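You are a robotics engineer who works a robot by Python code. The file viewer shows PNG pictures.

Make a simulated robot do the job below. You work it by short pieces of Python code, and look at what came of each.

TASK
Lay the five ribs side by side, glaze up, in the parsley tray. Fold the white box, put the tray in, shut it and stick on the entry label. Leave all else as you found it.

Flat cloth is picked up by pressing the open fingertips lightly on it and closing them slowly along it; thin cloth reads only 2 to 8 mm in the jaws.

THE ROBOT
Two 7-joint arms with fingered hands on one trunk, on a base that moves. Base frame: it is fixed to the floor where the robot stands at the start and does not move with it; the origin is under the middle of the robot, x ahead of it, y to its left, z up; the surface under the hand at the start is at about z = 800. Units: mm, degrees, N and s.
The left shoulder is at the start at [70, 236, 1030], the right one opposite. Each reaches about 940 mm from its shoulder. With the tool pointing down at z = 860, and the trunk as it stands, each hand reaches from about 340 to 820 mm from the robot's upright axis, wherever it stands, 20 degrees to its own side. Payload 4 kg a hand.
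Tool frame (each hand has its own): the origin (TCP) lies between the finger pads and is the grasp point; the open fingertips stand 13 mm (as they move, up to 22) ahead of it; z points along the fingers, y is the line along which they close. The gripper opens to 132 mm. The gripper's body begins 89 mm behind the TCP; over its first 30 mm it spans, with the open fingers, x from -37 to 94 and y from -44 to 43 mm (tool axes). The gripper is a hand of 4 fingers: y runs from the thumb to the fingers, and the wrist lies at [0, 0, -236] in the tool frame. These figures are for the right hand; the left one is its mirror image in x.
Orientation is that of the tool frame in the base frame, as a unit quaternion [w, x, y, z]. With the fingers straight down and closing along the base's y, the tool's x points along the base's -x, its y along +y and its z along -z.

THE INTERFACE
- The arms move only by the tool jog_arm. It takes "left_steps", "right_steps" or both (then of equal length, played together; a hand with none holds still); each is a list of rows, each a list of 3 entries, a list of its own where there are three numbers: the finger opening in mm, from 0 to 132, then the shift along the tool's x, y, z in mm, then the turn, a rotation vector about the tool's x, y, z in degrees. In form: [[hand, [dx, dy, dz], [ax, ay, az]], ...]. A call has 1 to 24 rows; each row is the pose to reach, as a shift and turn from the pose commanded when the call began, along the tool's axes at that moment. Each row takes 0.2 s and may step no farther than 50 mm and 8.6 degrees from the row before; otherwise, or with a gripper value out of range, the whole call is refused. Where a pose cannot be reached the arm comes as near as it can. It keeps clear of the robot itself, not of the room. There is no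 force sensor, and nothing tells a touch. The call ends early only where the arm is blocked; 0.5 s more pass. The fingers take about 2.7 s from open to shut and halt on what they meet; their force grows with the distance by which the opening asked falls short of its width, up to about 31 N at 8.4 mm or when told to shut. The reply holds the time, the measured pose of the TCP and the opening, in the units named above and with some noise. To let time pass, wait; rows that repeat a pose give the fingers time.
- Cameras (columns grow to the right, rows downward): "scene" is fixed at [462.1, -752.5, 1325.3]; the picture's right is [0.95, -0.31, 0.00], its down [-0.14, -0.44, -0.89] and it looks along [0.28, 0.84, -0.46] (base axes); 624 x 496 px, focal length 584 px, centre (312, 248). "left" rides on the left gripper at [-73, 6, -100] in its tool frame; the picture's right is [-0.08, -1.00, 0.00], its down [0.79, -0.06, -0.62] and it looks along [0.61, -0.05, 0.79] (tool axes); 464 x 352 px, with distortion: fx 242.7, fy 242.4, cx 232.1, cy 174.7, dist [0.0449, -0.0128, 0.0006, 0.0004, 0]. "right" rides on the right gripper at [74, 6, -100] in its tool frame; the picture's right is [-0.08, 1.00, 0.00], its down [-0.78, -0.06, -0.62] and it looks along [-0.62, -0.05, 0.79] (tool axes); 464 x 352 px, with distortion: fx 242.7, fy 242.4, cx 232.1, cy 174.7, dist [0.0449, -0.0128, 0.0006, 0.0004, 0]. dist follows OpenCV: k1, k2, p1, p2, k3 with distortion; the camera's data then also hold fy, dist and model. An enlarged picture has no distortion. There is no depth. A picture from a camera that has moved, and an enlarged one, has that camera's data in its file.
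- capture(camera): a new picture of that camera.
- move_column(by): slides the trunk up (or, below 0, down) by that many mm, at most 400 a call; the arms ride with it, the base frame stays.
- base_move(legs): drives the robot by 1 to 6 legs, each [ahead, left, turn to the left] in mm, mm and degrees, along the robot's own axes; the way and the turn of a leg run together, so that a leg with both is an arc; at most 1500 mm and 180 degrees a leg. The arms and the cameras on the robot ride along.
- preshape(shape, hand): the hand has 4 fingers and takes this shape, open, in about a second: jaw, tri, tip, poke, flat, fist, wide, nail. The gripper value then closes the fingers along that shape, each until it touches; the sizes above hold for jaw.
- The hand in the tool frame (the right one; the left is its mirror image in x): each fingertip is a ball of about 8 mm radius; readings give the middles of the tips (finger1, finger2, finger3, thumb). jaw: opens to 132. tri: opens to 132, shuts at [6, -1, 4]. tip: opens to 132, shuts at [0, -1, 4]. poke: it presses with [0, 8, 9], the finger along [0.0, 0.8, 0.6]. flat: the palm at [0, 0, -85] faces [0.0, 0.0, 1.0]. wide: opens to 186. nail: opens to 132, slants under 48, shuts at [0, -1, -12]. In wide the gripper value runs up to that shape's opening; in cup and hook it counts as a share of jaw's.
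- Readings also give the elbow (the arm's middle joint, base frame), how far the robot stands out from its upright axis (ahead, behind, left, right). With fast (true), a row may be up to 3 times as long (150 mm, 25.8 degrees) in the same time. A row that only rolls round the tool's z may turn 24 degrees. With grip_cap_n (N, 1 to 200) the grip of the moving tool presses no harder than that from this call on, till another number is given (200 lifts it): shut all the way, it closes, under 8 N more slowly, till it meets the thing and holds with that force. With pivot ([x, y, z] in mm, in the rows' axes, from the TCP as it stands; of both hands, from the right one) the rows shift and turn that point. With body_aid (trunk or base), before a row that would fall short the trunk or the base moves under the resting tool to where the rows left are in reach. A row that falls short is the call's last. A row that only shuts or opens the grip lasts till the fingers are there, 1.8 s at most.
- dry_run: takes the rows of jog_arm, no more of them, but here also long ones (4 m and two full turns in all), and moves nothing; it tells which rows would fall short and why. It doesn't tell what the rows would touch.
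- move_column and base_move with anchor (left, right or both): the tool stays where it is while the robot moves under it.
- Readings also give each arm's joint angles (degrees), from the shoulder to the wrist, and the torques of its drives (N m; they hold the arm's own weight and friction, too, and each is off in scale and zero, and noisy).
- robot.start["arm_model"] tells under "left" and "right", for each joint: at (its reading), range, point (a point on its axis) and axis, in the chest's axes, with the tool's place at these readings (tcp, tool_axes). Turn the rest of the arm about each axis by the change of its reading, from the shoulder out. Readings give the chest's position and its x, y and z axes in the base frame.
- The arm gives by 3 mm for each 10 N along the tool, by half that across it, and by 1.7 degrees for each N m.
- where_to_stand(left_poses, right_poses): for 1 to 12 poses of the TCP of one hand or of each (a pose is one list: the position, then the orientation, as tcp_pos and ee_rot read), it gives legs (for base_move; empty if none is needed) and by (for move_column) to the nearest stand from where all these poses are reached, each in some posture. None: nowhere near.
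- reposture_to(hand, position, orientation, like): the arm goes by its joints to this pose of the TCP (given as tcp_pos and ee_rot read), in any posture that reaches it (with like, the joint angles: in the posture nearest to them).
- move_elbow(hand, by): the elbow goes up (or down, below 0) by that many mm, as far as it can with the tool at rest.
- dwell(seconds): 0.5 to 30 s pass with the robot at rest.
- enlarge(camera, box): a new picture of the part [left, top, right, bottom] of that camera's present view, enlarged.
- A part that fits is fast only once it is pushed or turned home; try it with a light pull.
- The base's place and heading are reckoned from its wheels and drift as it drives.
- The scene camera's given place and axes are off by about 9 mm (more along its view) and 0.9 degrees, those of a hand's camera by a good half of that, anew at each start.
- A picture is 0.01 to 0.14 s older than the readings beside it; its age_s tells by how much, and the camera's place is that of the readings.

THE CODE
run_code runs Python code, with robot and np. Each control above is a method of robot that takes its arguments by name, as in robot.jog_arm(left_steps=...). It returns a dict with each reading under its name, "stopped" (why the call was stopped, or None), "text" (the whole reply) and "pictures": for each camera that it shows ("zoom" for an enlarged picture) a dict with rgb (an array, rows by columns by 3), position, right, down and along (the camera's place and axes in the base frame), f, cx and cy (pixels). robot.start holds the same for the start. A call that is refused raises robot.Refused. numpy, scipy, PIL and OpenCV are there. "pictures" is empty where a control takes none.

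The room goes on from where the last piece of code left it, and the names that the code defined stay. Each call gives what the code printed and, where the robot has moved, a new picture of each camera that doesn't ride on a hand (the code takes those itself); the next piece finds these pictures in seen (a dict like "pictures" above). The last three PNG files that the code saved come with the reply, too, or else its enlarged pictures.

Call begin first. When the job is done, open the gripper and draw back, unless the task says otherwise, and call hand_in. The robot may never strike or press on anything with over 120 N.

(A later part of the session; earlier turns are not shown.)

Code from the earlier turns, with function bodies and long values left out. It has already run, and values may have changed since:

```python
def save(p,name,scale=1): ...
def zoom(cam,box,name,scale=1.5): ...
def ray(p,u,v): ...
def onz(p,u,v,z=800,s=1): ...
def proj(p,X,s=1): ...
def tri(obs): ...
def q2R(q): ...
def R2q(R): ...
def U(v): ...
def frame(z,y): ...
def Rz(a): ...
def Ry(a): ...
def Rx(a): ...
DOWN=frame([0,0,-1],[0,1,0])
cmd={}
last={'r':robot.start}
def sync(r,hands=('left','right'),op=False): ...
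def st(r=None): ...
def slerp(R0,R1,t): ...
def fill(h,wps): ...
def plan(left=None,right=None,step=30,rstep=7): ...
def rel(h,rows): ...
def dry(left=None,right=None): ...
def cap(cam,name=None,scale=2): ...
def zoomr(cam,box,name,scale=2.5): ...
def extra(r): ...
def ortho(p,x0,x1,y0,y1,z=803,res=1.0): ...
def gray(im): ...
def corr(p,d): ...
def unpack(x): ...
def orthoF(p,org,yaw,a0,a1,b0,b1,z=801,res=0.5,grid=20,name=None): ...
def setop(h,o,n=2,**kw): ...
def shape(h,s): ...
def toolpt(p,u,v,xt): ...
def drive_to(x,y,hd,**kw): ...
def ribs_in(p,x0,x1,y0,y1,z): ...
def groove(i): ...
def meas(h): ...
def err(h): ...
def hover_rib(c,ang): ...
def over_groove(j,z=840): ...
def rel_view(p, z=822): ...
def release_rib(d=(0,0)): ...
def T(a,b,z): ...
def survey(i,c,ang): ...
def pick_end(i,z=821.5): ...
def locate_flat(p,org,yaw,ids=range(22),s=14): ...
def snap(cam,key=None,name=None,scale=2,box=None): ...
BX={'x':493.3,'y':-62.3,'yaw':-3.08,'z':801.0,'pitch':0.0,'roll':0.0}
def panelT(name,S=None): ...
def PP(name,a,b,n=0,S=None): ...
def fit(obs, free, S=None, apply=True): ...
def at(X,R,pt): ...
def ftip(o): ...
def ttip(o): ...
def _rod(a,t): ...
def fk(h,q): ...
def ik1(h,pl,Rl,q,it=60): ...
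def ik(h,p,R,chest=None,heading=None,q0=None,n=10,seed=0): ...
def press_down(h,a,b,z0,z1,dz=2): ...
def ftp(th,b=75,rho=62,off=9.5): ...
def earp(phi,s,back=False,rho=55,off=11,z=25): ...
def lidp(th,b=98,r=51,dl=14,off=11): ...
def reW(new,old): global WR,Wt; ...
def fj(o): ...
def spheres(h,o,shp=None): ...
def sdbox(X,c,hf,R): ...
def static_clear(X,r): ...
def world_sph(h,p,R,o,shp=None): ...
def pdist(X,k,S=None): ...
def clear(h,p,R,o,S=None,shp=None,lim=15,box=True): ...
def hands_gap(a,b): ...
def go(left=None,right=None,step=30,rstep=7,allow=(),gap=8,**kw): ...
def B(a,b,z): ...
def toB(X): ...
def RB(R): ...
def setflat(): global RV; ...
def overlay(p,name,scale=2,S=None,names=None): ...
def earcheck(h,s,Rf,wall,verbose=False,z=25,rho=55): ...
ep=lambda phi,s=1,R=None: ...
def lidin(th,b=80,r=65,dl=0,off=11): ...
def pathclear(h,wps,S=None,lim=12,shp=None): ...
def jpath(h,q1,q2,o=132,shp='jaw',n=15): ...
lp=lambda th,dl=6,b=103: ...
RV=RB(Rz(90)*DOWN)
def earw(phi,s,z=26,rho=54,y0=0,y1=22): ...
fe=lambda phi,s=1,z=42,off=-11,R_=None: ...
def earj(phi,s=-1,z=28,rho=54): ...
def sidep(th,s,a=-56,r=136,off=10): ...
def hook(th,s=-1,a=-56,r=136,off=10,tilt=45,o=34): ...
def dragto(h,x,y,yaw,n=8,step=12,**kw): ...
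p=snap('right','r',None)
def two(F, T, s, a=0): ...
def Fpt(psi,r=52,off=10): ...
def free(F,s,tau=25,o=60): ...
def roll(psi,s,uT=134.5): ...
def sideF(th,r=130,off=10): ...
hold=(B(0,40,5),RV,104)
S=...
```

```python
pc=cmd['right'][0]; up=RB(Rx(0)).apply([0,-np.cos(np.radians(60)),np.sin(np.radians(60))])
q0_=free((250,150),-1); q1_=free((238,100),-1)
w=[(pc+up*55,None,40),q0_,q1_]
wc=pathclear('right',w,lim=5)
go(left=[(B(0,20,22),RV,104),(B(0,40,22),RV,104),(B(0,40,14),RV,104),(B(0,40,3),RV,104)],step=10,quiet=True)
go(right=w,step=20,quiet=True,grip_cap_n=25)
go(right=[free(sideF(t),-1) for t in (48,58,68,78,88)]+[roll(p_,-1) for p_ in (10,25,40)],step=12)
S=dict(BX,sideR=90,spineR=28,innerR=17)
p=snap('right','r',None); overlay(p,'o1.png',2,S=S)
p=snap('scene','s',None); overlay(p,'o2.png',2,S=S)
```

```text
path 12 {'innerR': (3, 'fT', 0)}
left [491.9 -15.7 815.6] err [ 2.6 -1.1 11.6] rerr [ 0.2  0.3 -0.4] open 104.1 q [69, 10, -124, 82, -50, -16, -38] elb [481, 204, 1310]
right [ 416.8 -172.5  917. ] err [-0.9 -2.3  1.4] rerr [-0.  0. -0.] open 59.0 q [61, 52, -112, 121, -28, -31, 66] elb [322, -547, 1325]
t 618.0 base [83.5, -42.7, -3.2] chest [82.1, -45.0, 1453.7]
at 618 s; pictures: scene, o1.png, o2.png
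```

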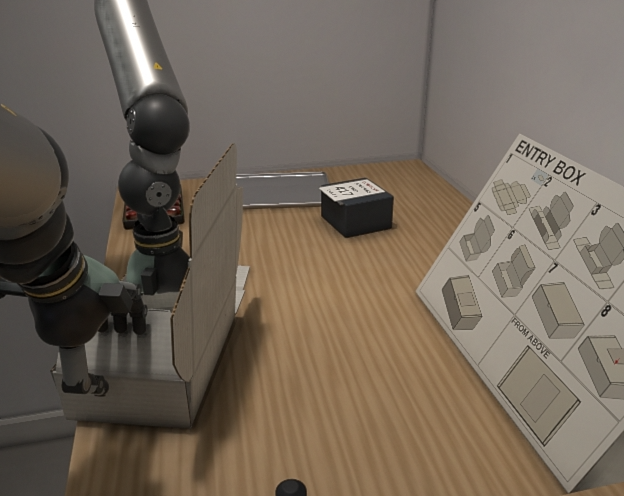

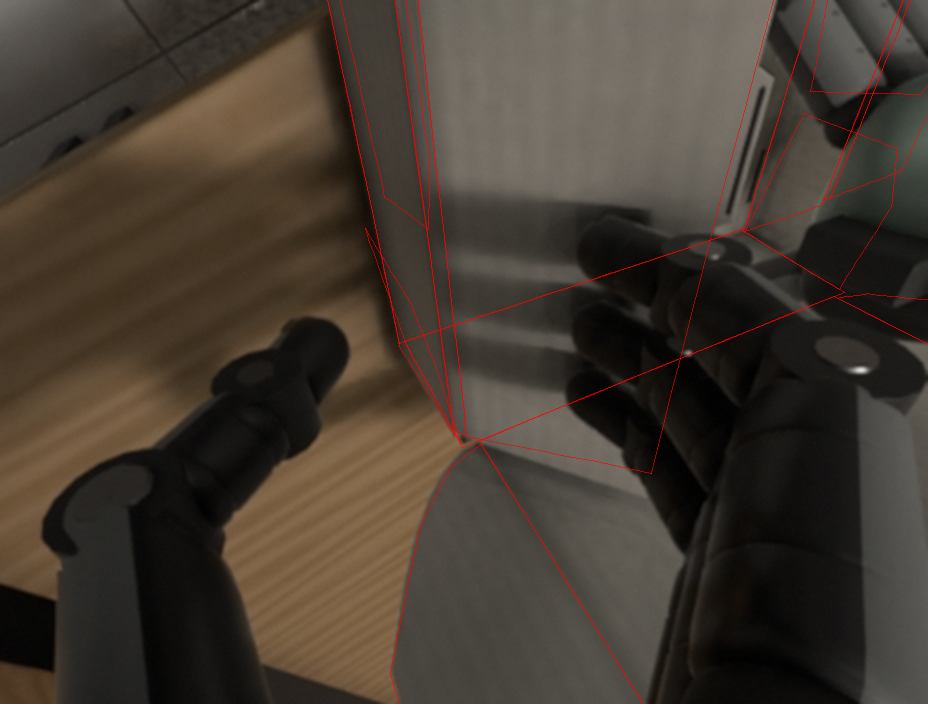

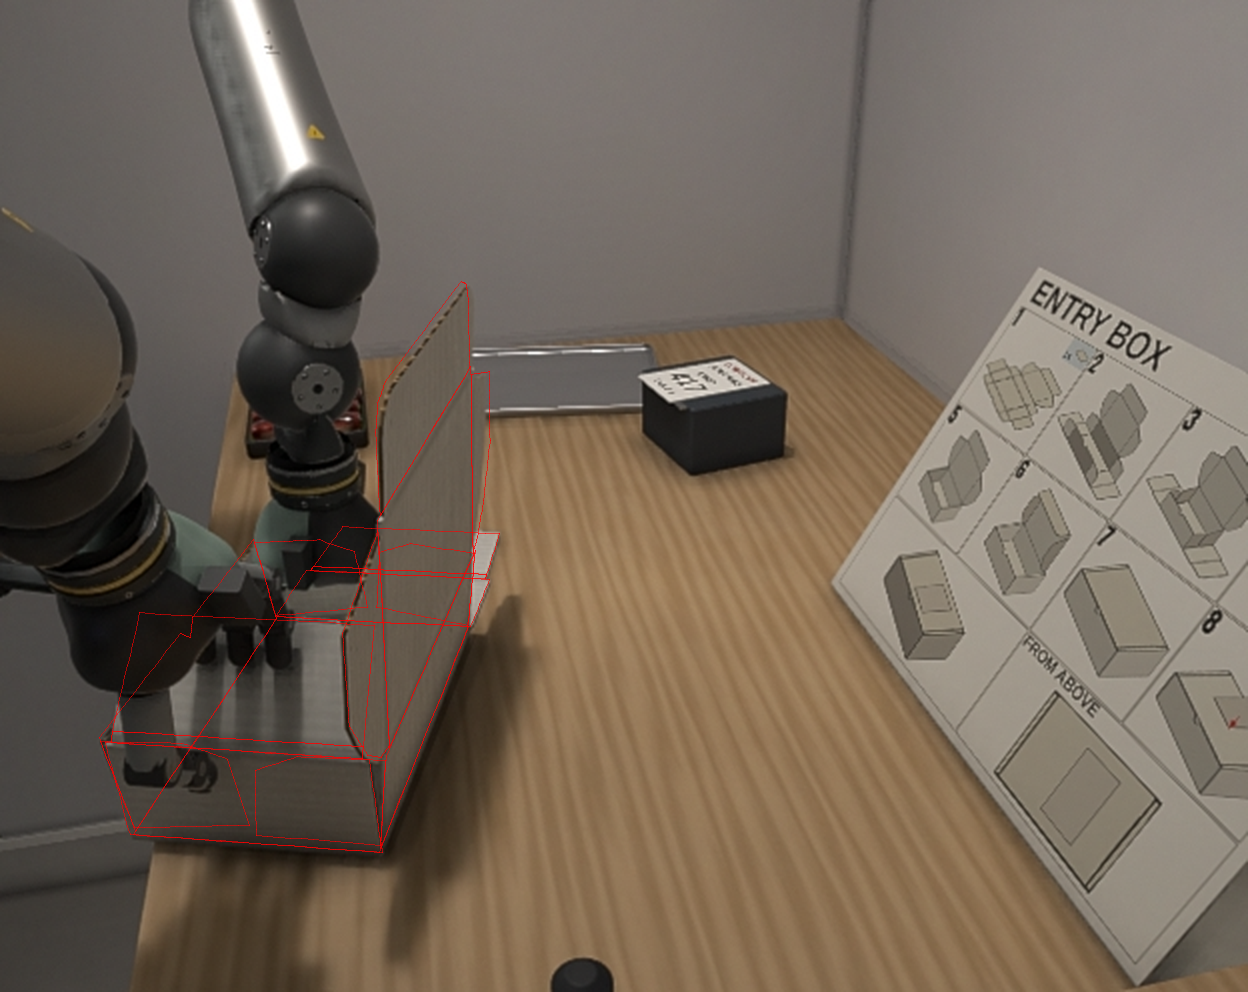

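```python
go(right=[roll(p_,-1) for p_ in (52,64,75,85,95)],step=10)
S=dict(BX,sideR=90,spineR=57,innerR=38)
p=snap('right','r',None); overlay(p,'o1.png',2,S=S)
p=snap('left','l',None); overlay(p,'o2.png',2,S=S)
p=snap('scene','sz',None,box=(30,270,230,450)); overlay(p,'o3.png',2,S=S,names=['sideR','spineR','innerR','back','front'])
```

```text
left [491.9 -15.6 815.7] err [ 2.6 -1.  11.7] rerr [-0.1  0.4 -0.4] open 103.6 q [69, 10, -124, 82, -50, -16, -38] elb [483, 202, 1311]
right [ 431.3 -143.4  873.4] err [ 1.  -0.6  2. ] rerr [ 0.1 -0.2 -0.1] open 60.5 q [56, 46, -112, 112, -22, -30, 62] elb [333, -520, 1295]
t 620.3 base [83.5, -42.6, -3.2] chest [82.0, -44.5, 1453.6]
at 620 s; pictures: scene, o1.png, o2.png, o3.png
```

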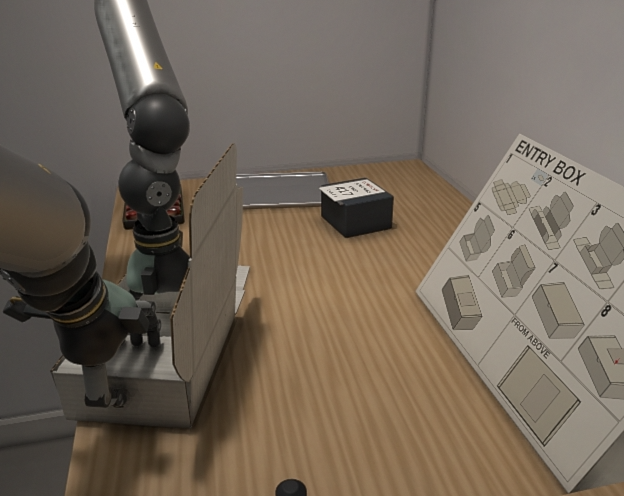

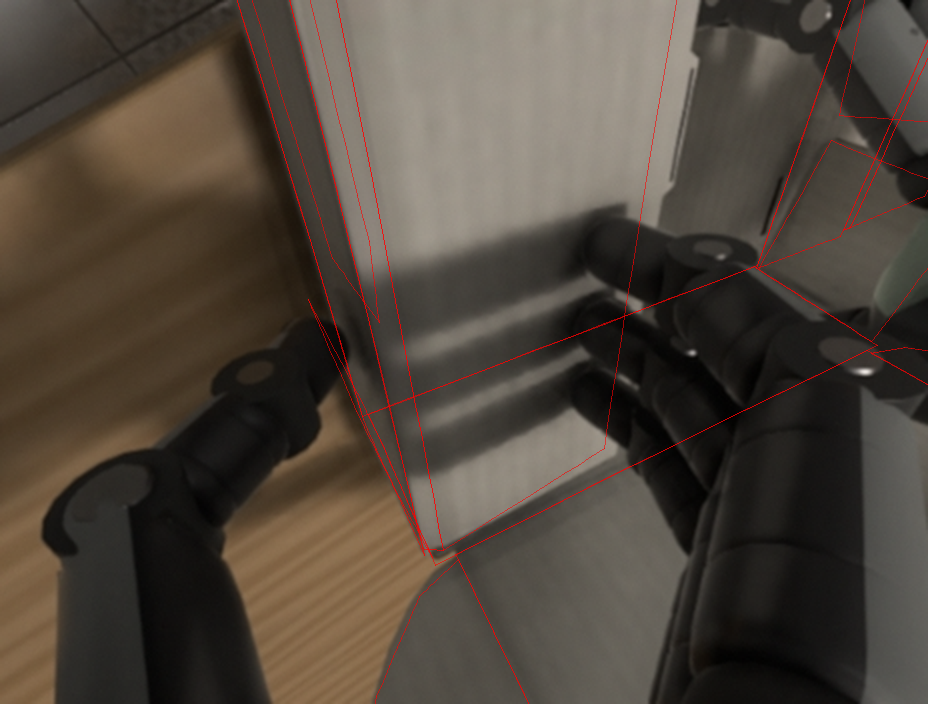

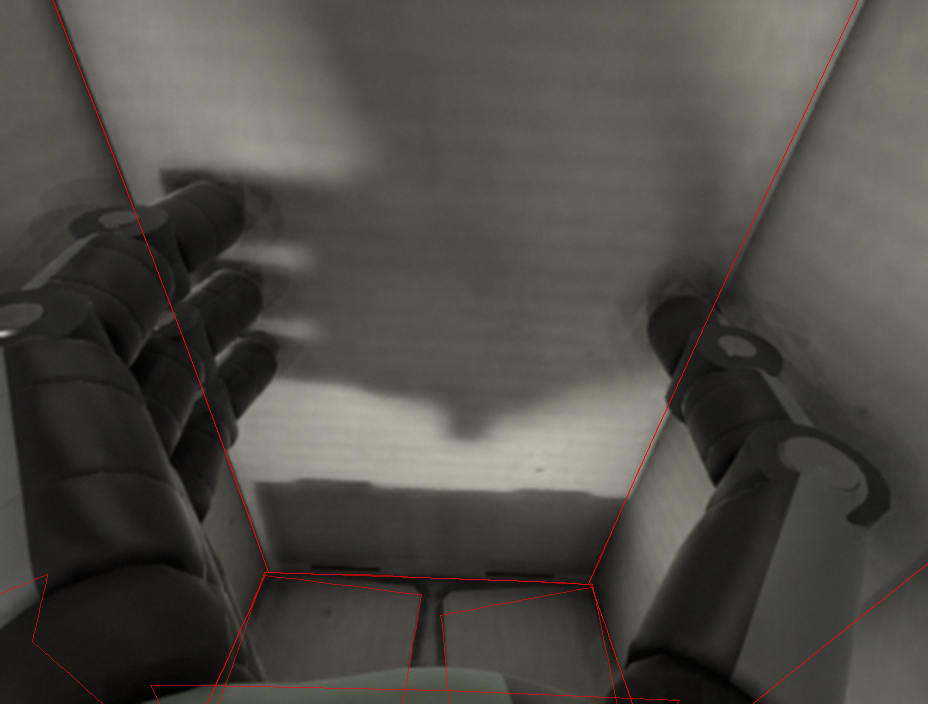

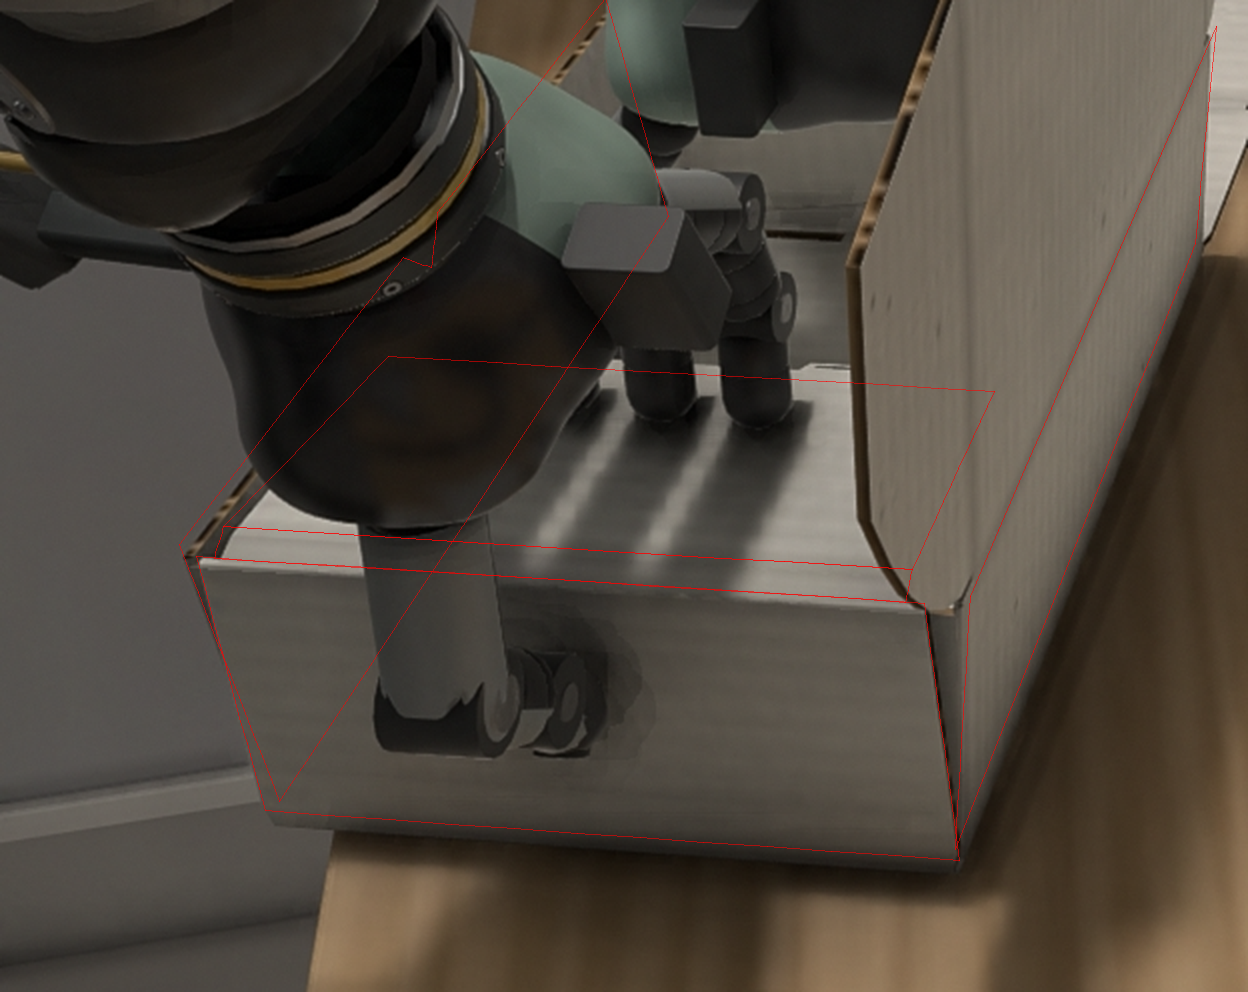

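```python
ws=[roll(p_,-1) for p_ in (108,120,130,139,147,155)]; print([round(w[2],1) for w in ws])
go(right=ws,step=14)
S=dict(BX,sideR=90,spineR=90,innerR=65)
p=snap('right','r',None); overlay(p,'o1.png',2,S=S)
p=snap('left','l',None); overlay(p,'o2.png',2,S=S)
p=snap('scene','sz',None,box=(30,270,230,450)); overlay(p,'o3.png',2,S=S,names=['sideR','spineR','innerR','back','front'])
```

```text
[np.float64(56.8), np.float64(52.6), np.float64(47.8), np.float64(42.6), np.float64(37.4), np.float64(31.6)]
left [491.7 -15.6 815.5] err [ 2.4 -1.  11.5] rerr [ 0.1  0.3 -0.3] open 103.2 q [69, 9, -124, 82, -50, -16, -38] elb [484, 204, 1307]
right [ 428.8 -150.   837.8] err [1.9 0.3 2.4] rerr [ 0.2  0.1 -0.1] open 38.4 q [59, 26, -110, 99, -57, -32, 90] elb [405, -420, 1276]
t 622.1 base [83.5, -42.6, -3.2] chest [84.0, -42.3, 1449.9]
at 623 s; pictures: scene, o1.png, o2.png, o3.png
```

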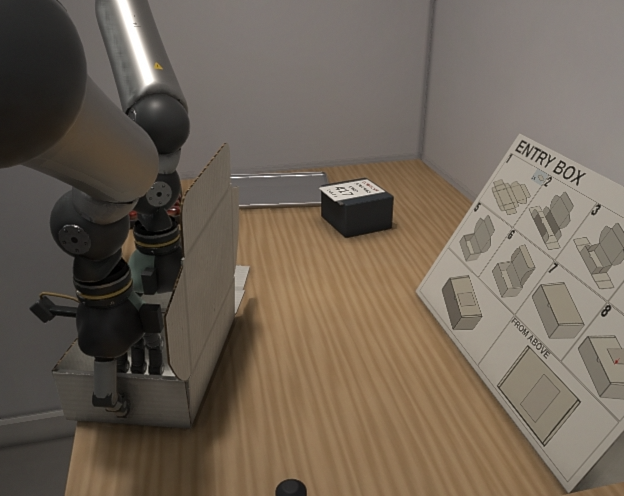

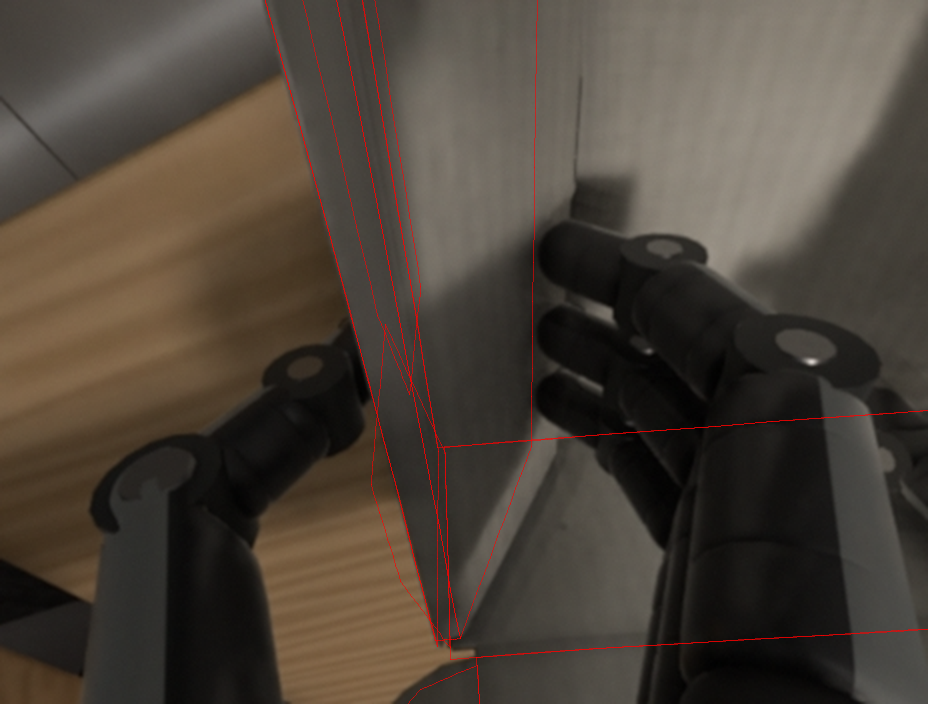

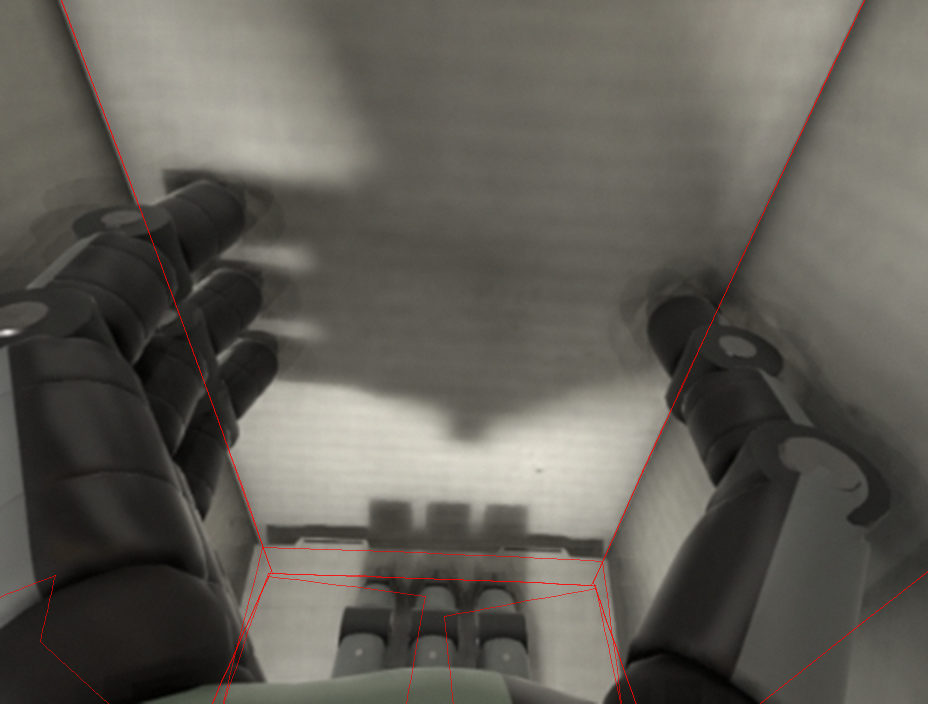

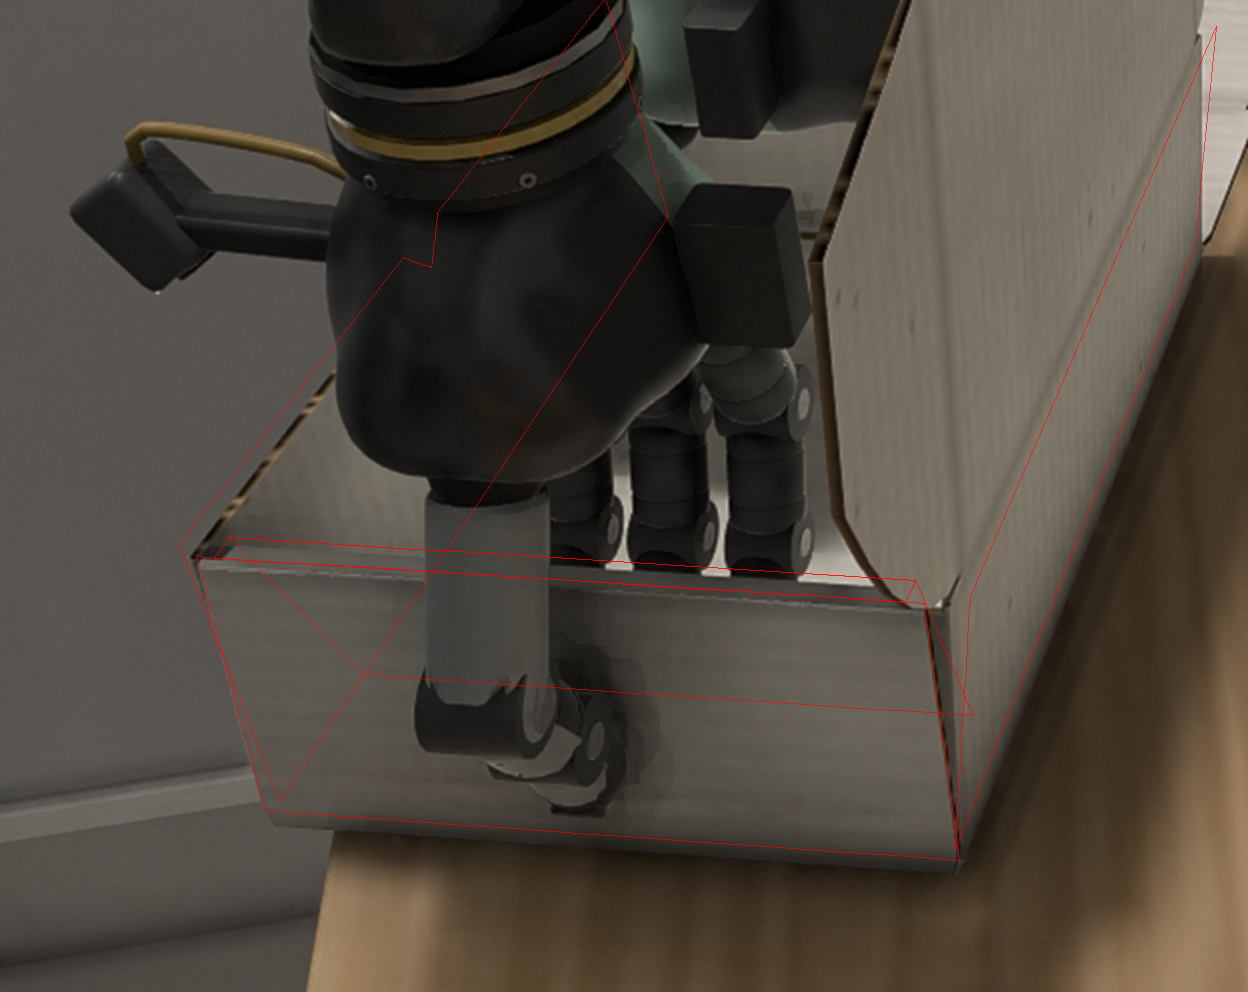

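```python
ws=[roll(p_,-1) for p_ in (160,166,172)]; print([round(w[2],1) for w in ws])
go(right=ws+[ws[-1]]*2,step=14,grip_cap_n=200)
S=dict(BX,sideR=90,spineR=90,innerR=80)
p=snap('right','r',None); overlay(p,'o1.png',2,S=S)
p=snap('left','lz',None,box=(110,235,330,350)); save(p,'o2.png',2)
print(last['r']['right_fingertips'])
```

```text
[np.float64(27.7), np.float64(22.8), np.float64(17.7)]
left [491.9 -15.7 815.7] err [ 2.6 -1.1 11.7] rerr [ 0.2  0.3 -0.3] open 103.2 q [69, 9, -124, 82, -50, -16, -38] elb [484, 202, 1310]
right [ 427.1 -155.2  834. ] err [3.  1.1 4.3] rerr [ 0.2 -0.2  0.1] open 25.4 q [59, 23, -110, 96, -62, -32, 93] elb [412, -405, 1272]
t 624.7 base [83.5, -42.6, -3.2] chest [83.5, -42.5, 1450.0]
[[22.9, 19.1, 3.9], [-0.1, 19.2, 4.1], [-23.6, 20.0, 3.8], [-0.1, -16.9, 2.0]]
at 625 s; pictures: scene, o1.png, o2.png
```

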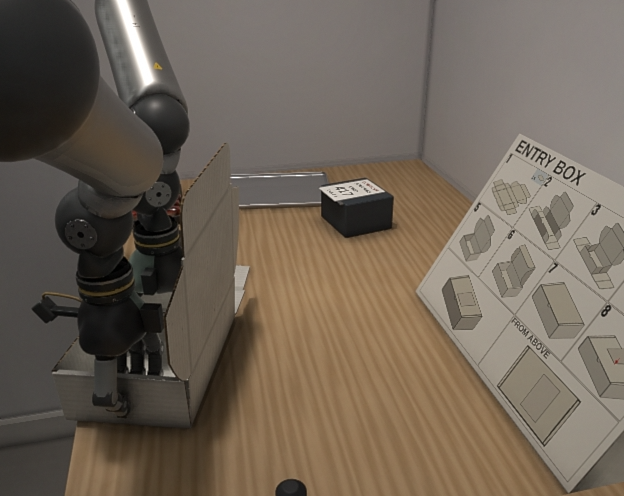

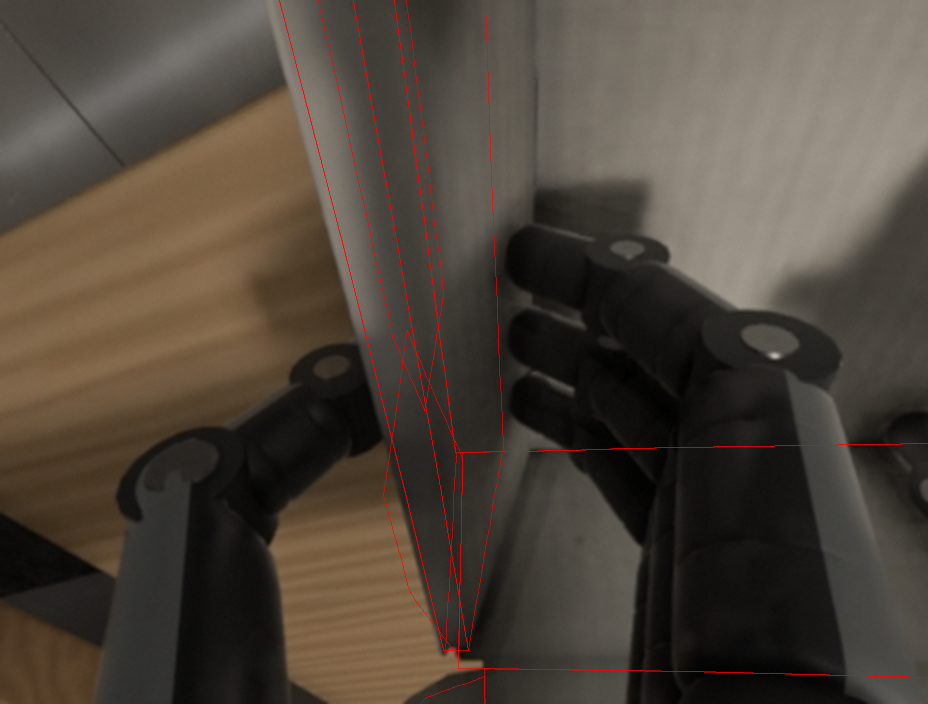

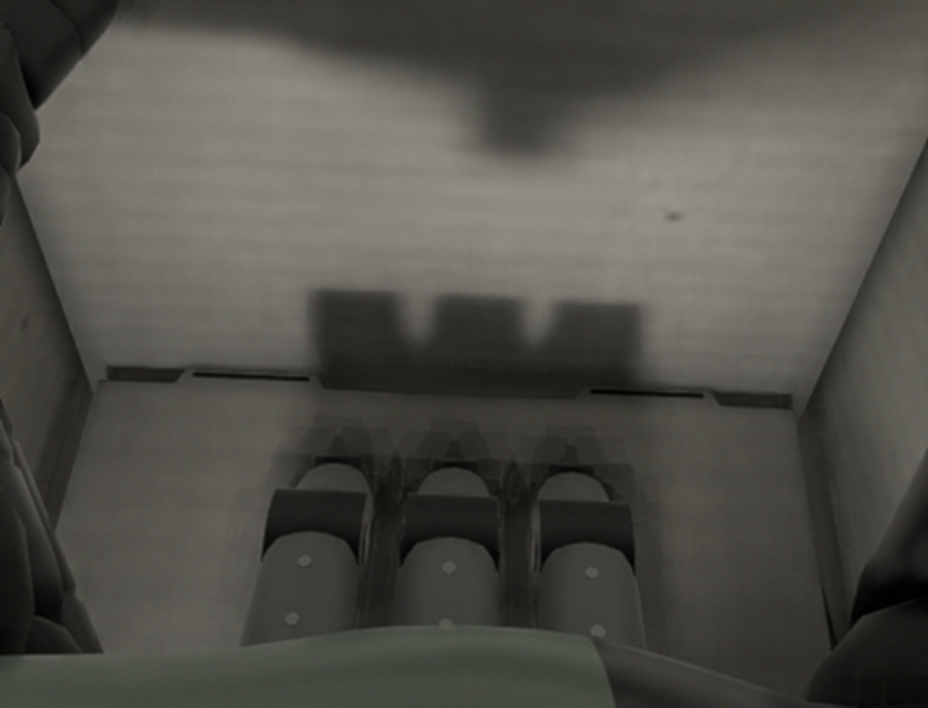

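```python
q=two((107,19),(134.5,20),-1)
go(right=[(q[0],q[1],10),(q[0],q[1],4),(q[0],q[1],0),(q[0],q[1],0),(q[0],q[1],0)],step=14)
S=dict(BX,sideR=90,spineR=90,innerR=90)
p=snap('right','r',None); overlay(p,'o1.png',2,S=S)
p=snap('left','lz',None,box=(110,235,330,350)); save(p,'o2.png',2)
print(last['r']['right_fingertips'])
```

```text
left [493.  -16.7 816.4] err [ 3.7 -2.1 12.4] rerr [-0.1  0.5 -0.3] open 104.0 q [69, 9, -124, 82, -50, -16, -38] elb [484, 202, 1310]
right [ 425.7 -156.5  832.1] err [3.1 3.  6.9] rerr [ 0.5 -0.6 -0. ] open 25.8 q [59, 23, -110, 96, -62, -32, 92] elb [410, -405, 1272]
t 626.2 base [83.5, -42.6, -3.2] chest [83.4, -42.2, 1451.1]
[[22.9, 19.1, 3.9], [-0.1, 19.2, 4.1], [-23.4, 19.0, 4.7], [0.1, -16.3, 1.2]]
at 626 s; pictures: scene, o1.png, o2.png
```

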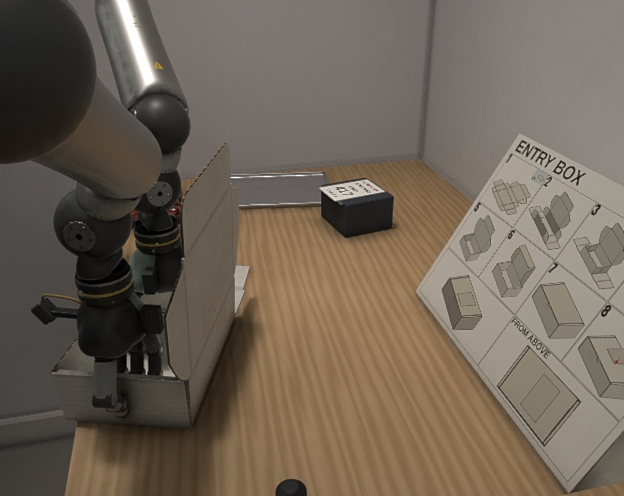

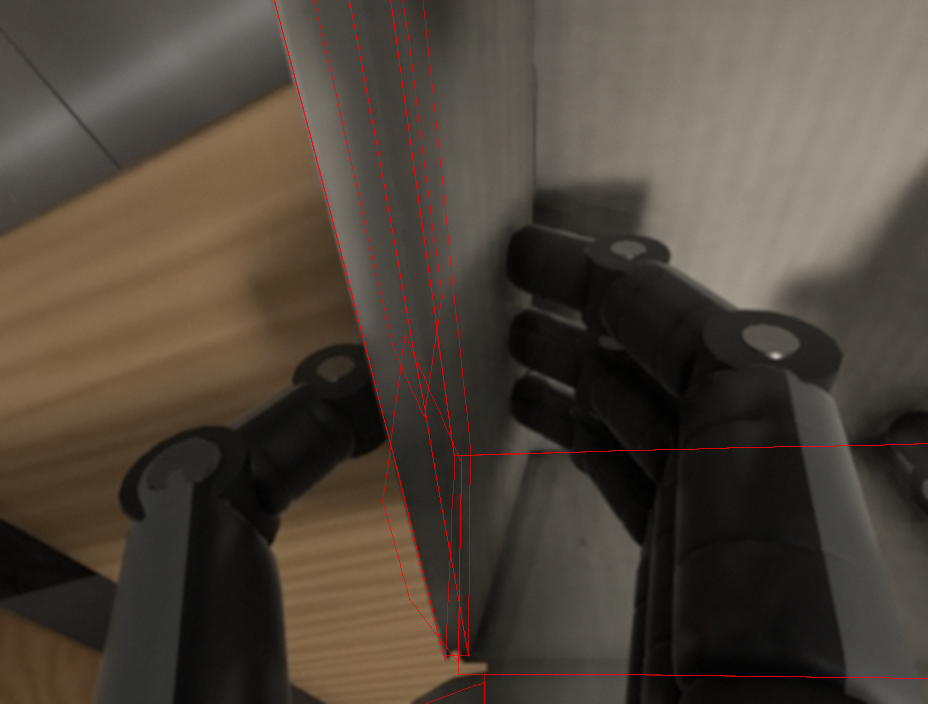

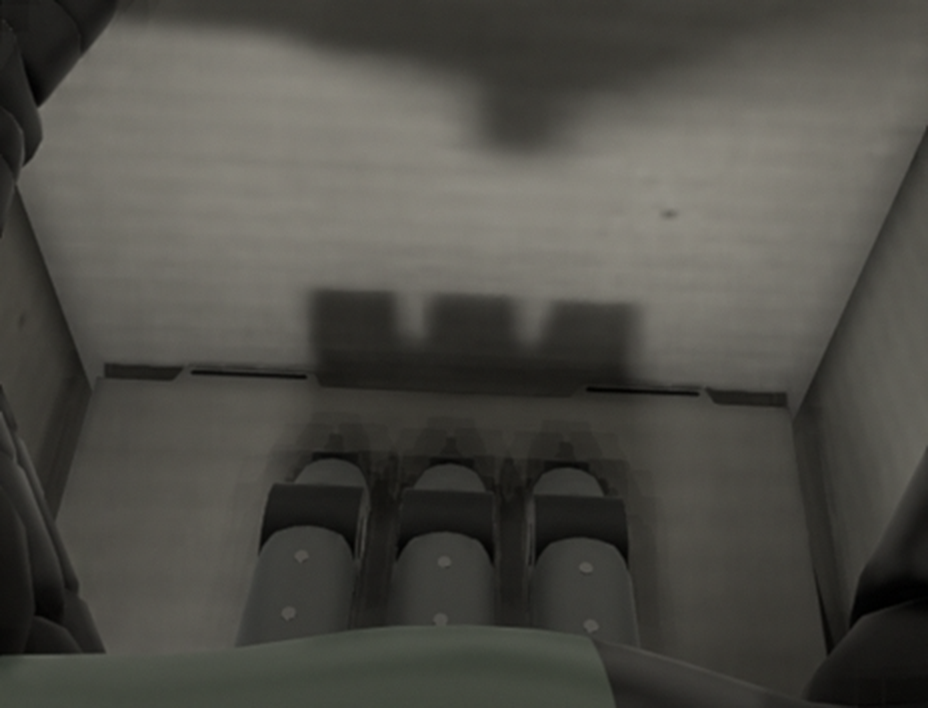

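```python
pm=meas('right')[0]
go(right=[(pm+[0,0,-2],None,0),(pm+[0,0,1],None,0),(pm+[0,0,1],None,0),(pm+[0,0,1],None,0)],step=14)
print(last['r']['right_fingertips'])
go(right=[(pm+[0,0,4],None,0),(pm+[0,0,4],None,0),(pm+[0,0,4],None,0)],step=14)
print(last['r']['right_fingertips'])
p=snap('right','r',None); overlay(p,'o1.png',2,S=S)
p=snap('left','lz',None,box=(110,235,330,350)); save(p,'o2.png',2)
```

```text
left [493.4 -16.8 816.5] err [ 4.1 -2.2 12.5] rerr [ 0.2  0.1 -0.2] open 103.6 q [69, 10, -124, 82, -50, -16, -38] elb [484, 202, 1310]
right [ 424.9 -159.8  832.6] err [-0.8 -3.3 -0.5] rerr [-0.2  0.2  0.2] open 20.0 q [59, 23, -110, 96, -63, -31, 93] elb [410, -403, 1269]
t 627.5 base [83.4, -42.7, -3.2] chest [83.5, -44.6, 1451.2]
[[22.7, 13.0, 2.8], [-0.2, 12.5, 1.9], [-22.3, 12.4, 2.5], [-0.3, -13.0, 0.2]]
left [493.4 -16.5 816.6] err [ 4.1 -1.9 12.6] rerr [-0.   0.3 -0. ] open 104.2 q [69, 10, -124, 83, -50, -16, -38] elb [484, 205, 1307]
right [ 424.3 -159.9  833.4] err [-1.4 -3.4 -2.7] rerr [-0.4  0.2  0.1] open 12.3 q [59, 23, -110, 96, -63, -31, 93] elb [410, -403, 1269]
t 628.8 base [83.5, -42.6, -3.2] chest [83.9, -44.6, 1451.4]
[[22.2, 11.0, 4.2], [0.2, 10.6, 4.2], [-22.8, 10.8, 3.7], [0.7, -9.9, 0.7]]
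at 629 s; pictures: scene, o1.png, o2.png
```

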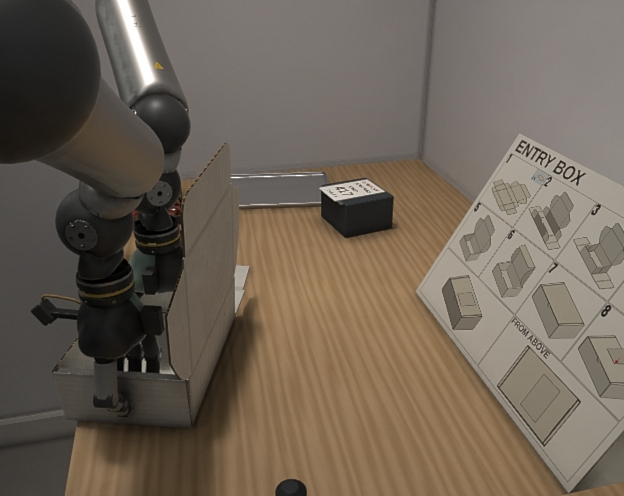

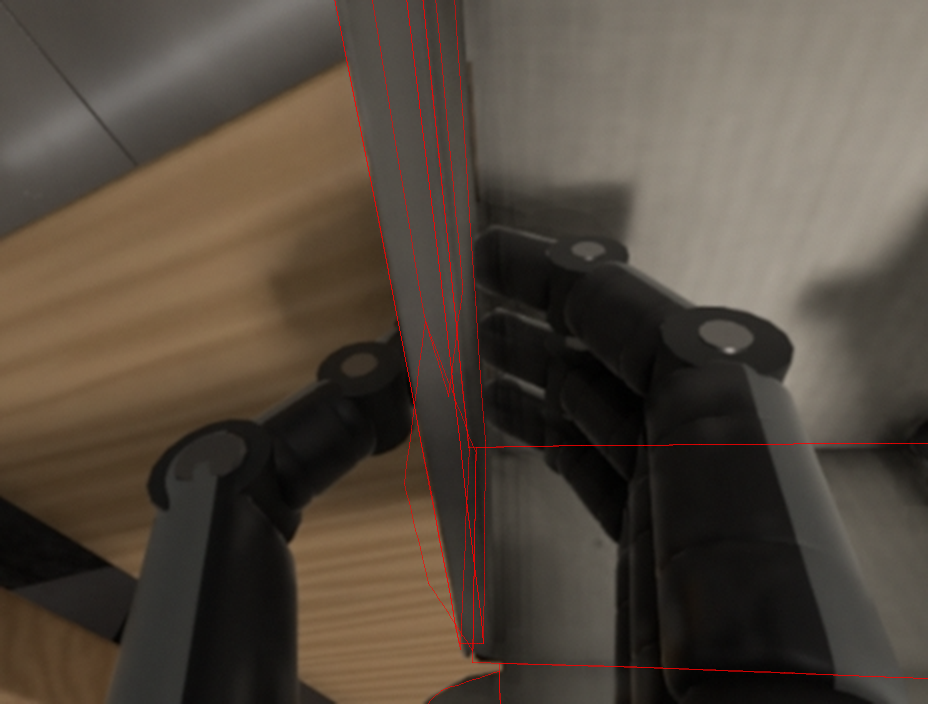

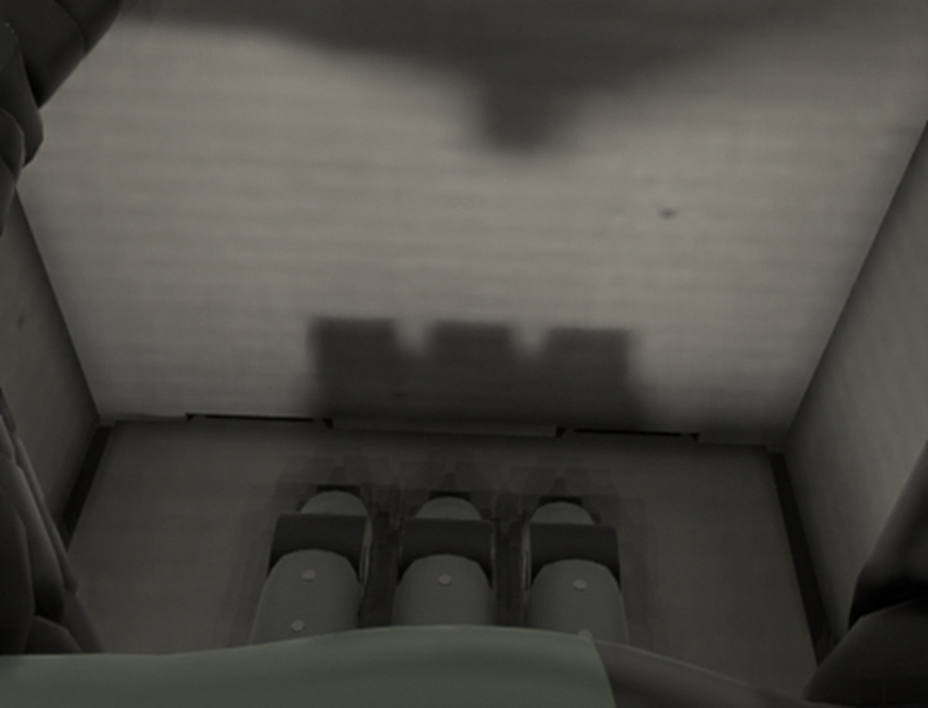

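```python
pm=meas('right')[0]
go(right=[(pm+[0,0,-1],None,0),(pm+[0,0,-4],None,0),(pm+[0,0,-4],None,0),(pm+[0,0,-4],None,0)],step=14)
p=snap('left','lz',None,box=(110,235,330,350)); save(p,'o1.png',2)
go(right=[(pm+[0,0,-2],None,14),(pm+[0,0,-2],None,22),(pm,None,32),(pm,None,42),(pm,None,50),(pm,None,50)],step=14)
r=robot.dwell(seconds=1.0)
p=snap('left','lz',None,box=(110,235,330,350)); save(p,'o2.png',2)
p=snap('right','r',None); overlay(p,'o3.png',2,S=S)
```

```text
left [493.4 -16.5 816.4] err [ 4.1 -1.9 12.4] rerr [ 0.2  0.4 -0. ] open 103.5 q [69, 10, -124, 82, -50, -16, -38] elb [483, 200, 1312]
right [ 425.7 -159.8  832.3] err [1.4 0.1 2.9] rerr [ 0.1 -0.   0.2] open 12.6 q [60, 23, -111, 96, -62, -31, 93] elb [409, -405, 1272]
t 630.0 base [83.5, -42.6, -3.2] chest [84.4, -42.5, 1449.8]
left [493.2 -16.5 816.4] err [ 3.9 -1.9 12.4] rerr [ 0.1  0.2 -0.2] open 104.9 q [69, 10, -124, 82, -50, -16, -38] elb [483, 200, 1312]
right [ 425.7 -160.4  834.1] err [ 1.4 -0.5  0.7] rerr [-0.2 -0.1 -0. ] open 50.1 q [60, 23, -111, 96, -62, -31, 93] elb [415, -405, 1277]
t 633.2 base [83.5, -42.7, -3.2] chest [83.8, -43.8, 1451.7]
at 634 s; pictures: scene, o1.png, o2.png, o3.png
```

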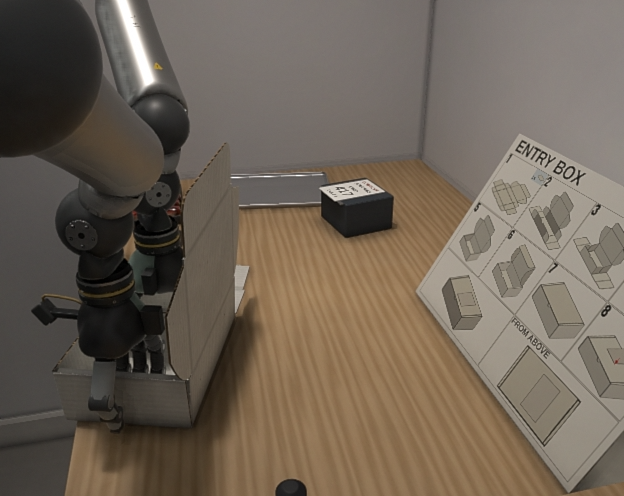

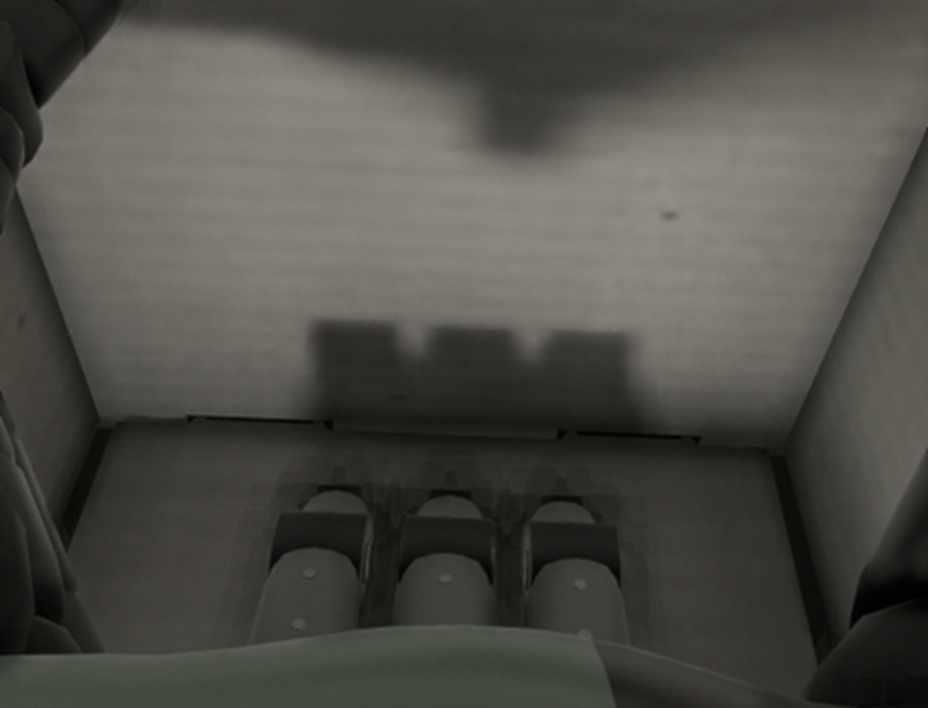

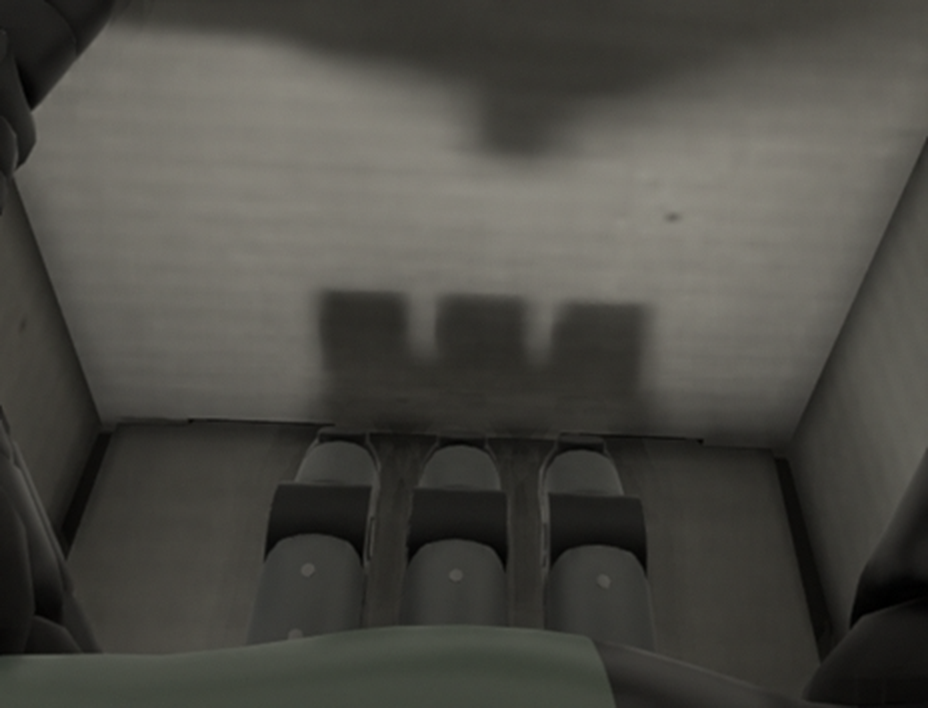

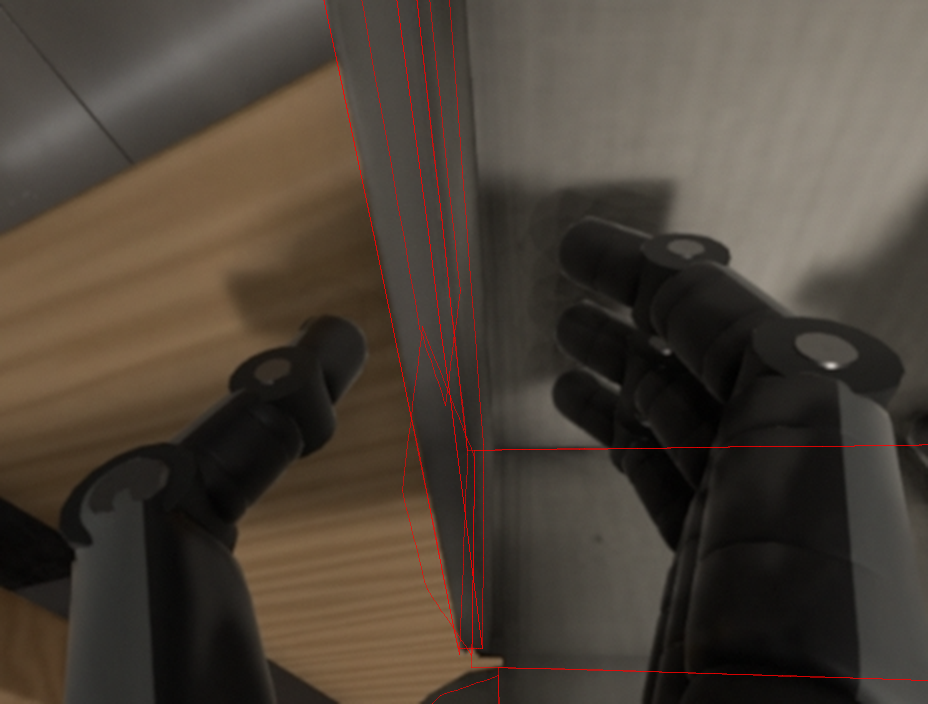

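```python
BX.update(sideR=90,spineR=90,innerR=90,fearR=90,bearR=90,back=84,front=85.5)
w=[(B(0,40,30),RV,100),(B(-5,40,110),RV,90),(B(-60,200,130),RV,60)]
wc=pathclear('left',w,lim=4)
go(left=w,step=30,quiet=True)
q=two((107,45),(134.5,45),-1)
go(right=[(q[0],q[1],40)],quiet=True); setop('right',0,2,grip_cap_n=20); st()
dragto('right',476,-55,14,n=14,quiet=True)
p=snap('scene','s',None); overlay(p,'o1.png',2)
p=snap('left','l',None); overlay(p,'o2.png',2); st()
```

```text
path 20 {'base': (3, 'fT', 0)}
left [502.3 155.4 932.1] err [ 0.6 -0.5  1.1] rerr [-0.1  0.1 -0.2] open 59.7 q [84, 42, -124, 111, -55, -17, -46] elb [448, 383, 1408]
right [ 423.1 -161.   850.4] err [ 0.5 -1.3 -0.3] rerr [-0.3  0.3 -0. ] open 6.0 q [61, 26, -110, 101, -62, -32, 94] elb [411, -423, 1284]
t 640.9 base [83.5, -42.7, -3.2] chest [86.6, -42.3, 1451.5]
left [502.2 155.6 932. ] err [ 0.5 -0.3  1. ] rerr [-0.1  0.1 -0.2] open 59.8 q [84, 42, -124, 111, -55, -17, -46] elb [449, 386, 1406]
right [ 505.8 -172.2  851.7] err [ 0.8 -1.   1. ] rerr [-0.2  0.3 -0.4] open 6.7 q [69, 22, -115, 89, -57, -19, 49] elb [440, -403, 1319]
t 644.1 base [83.5, -42.6, -3.2] chest [87.3, -40.9, 1451.9]
at 644 s; pictures: scene, o1.png, o2.png
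```

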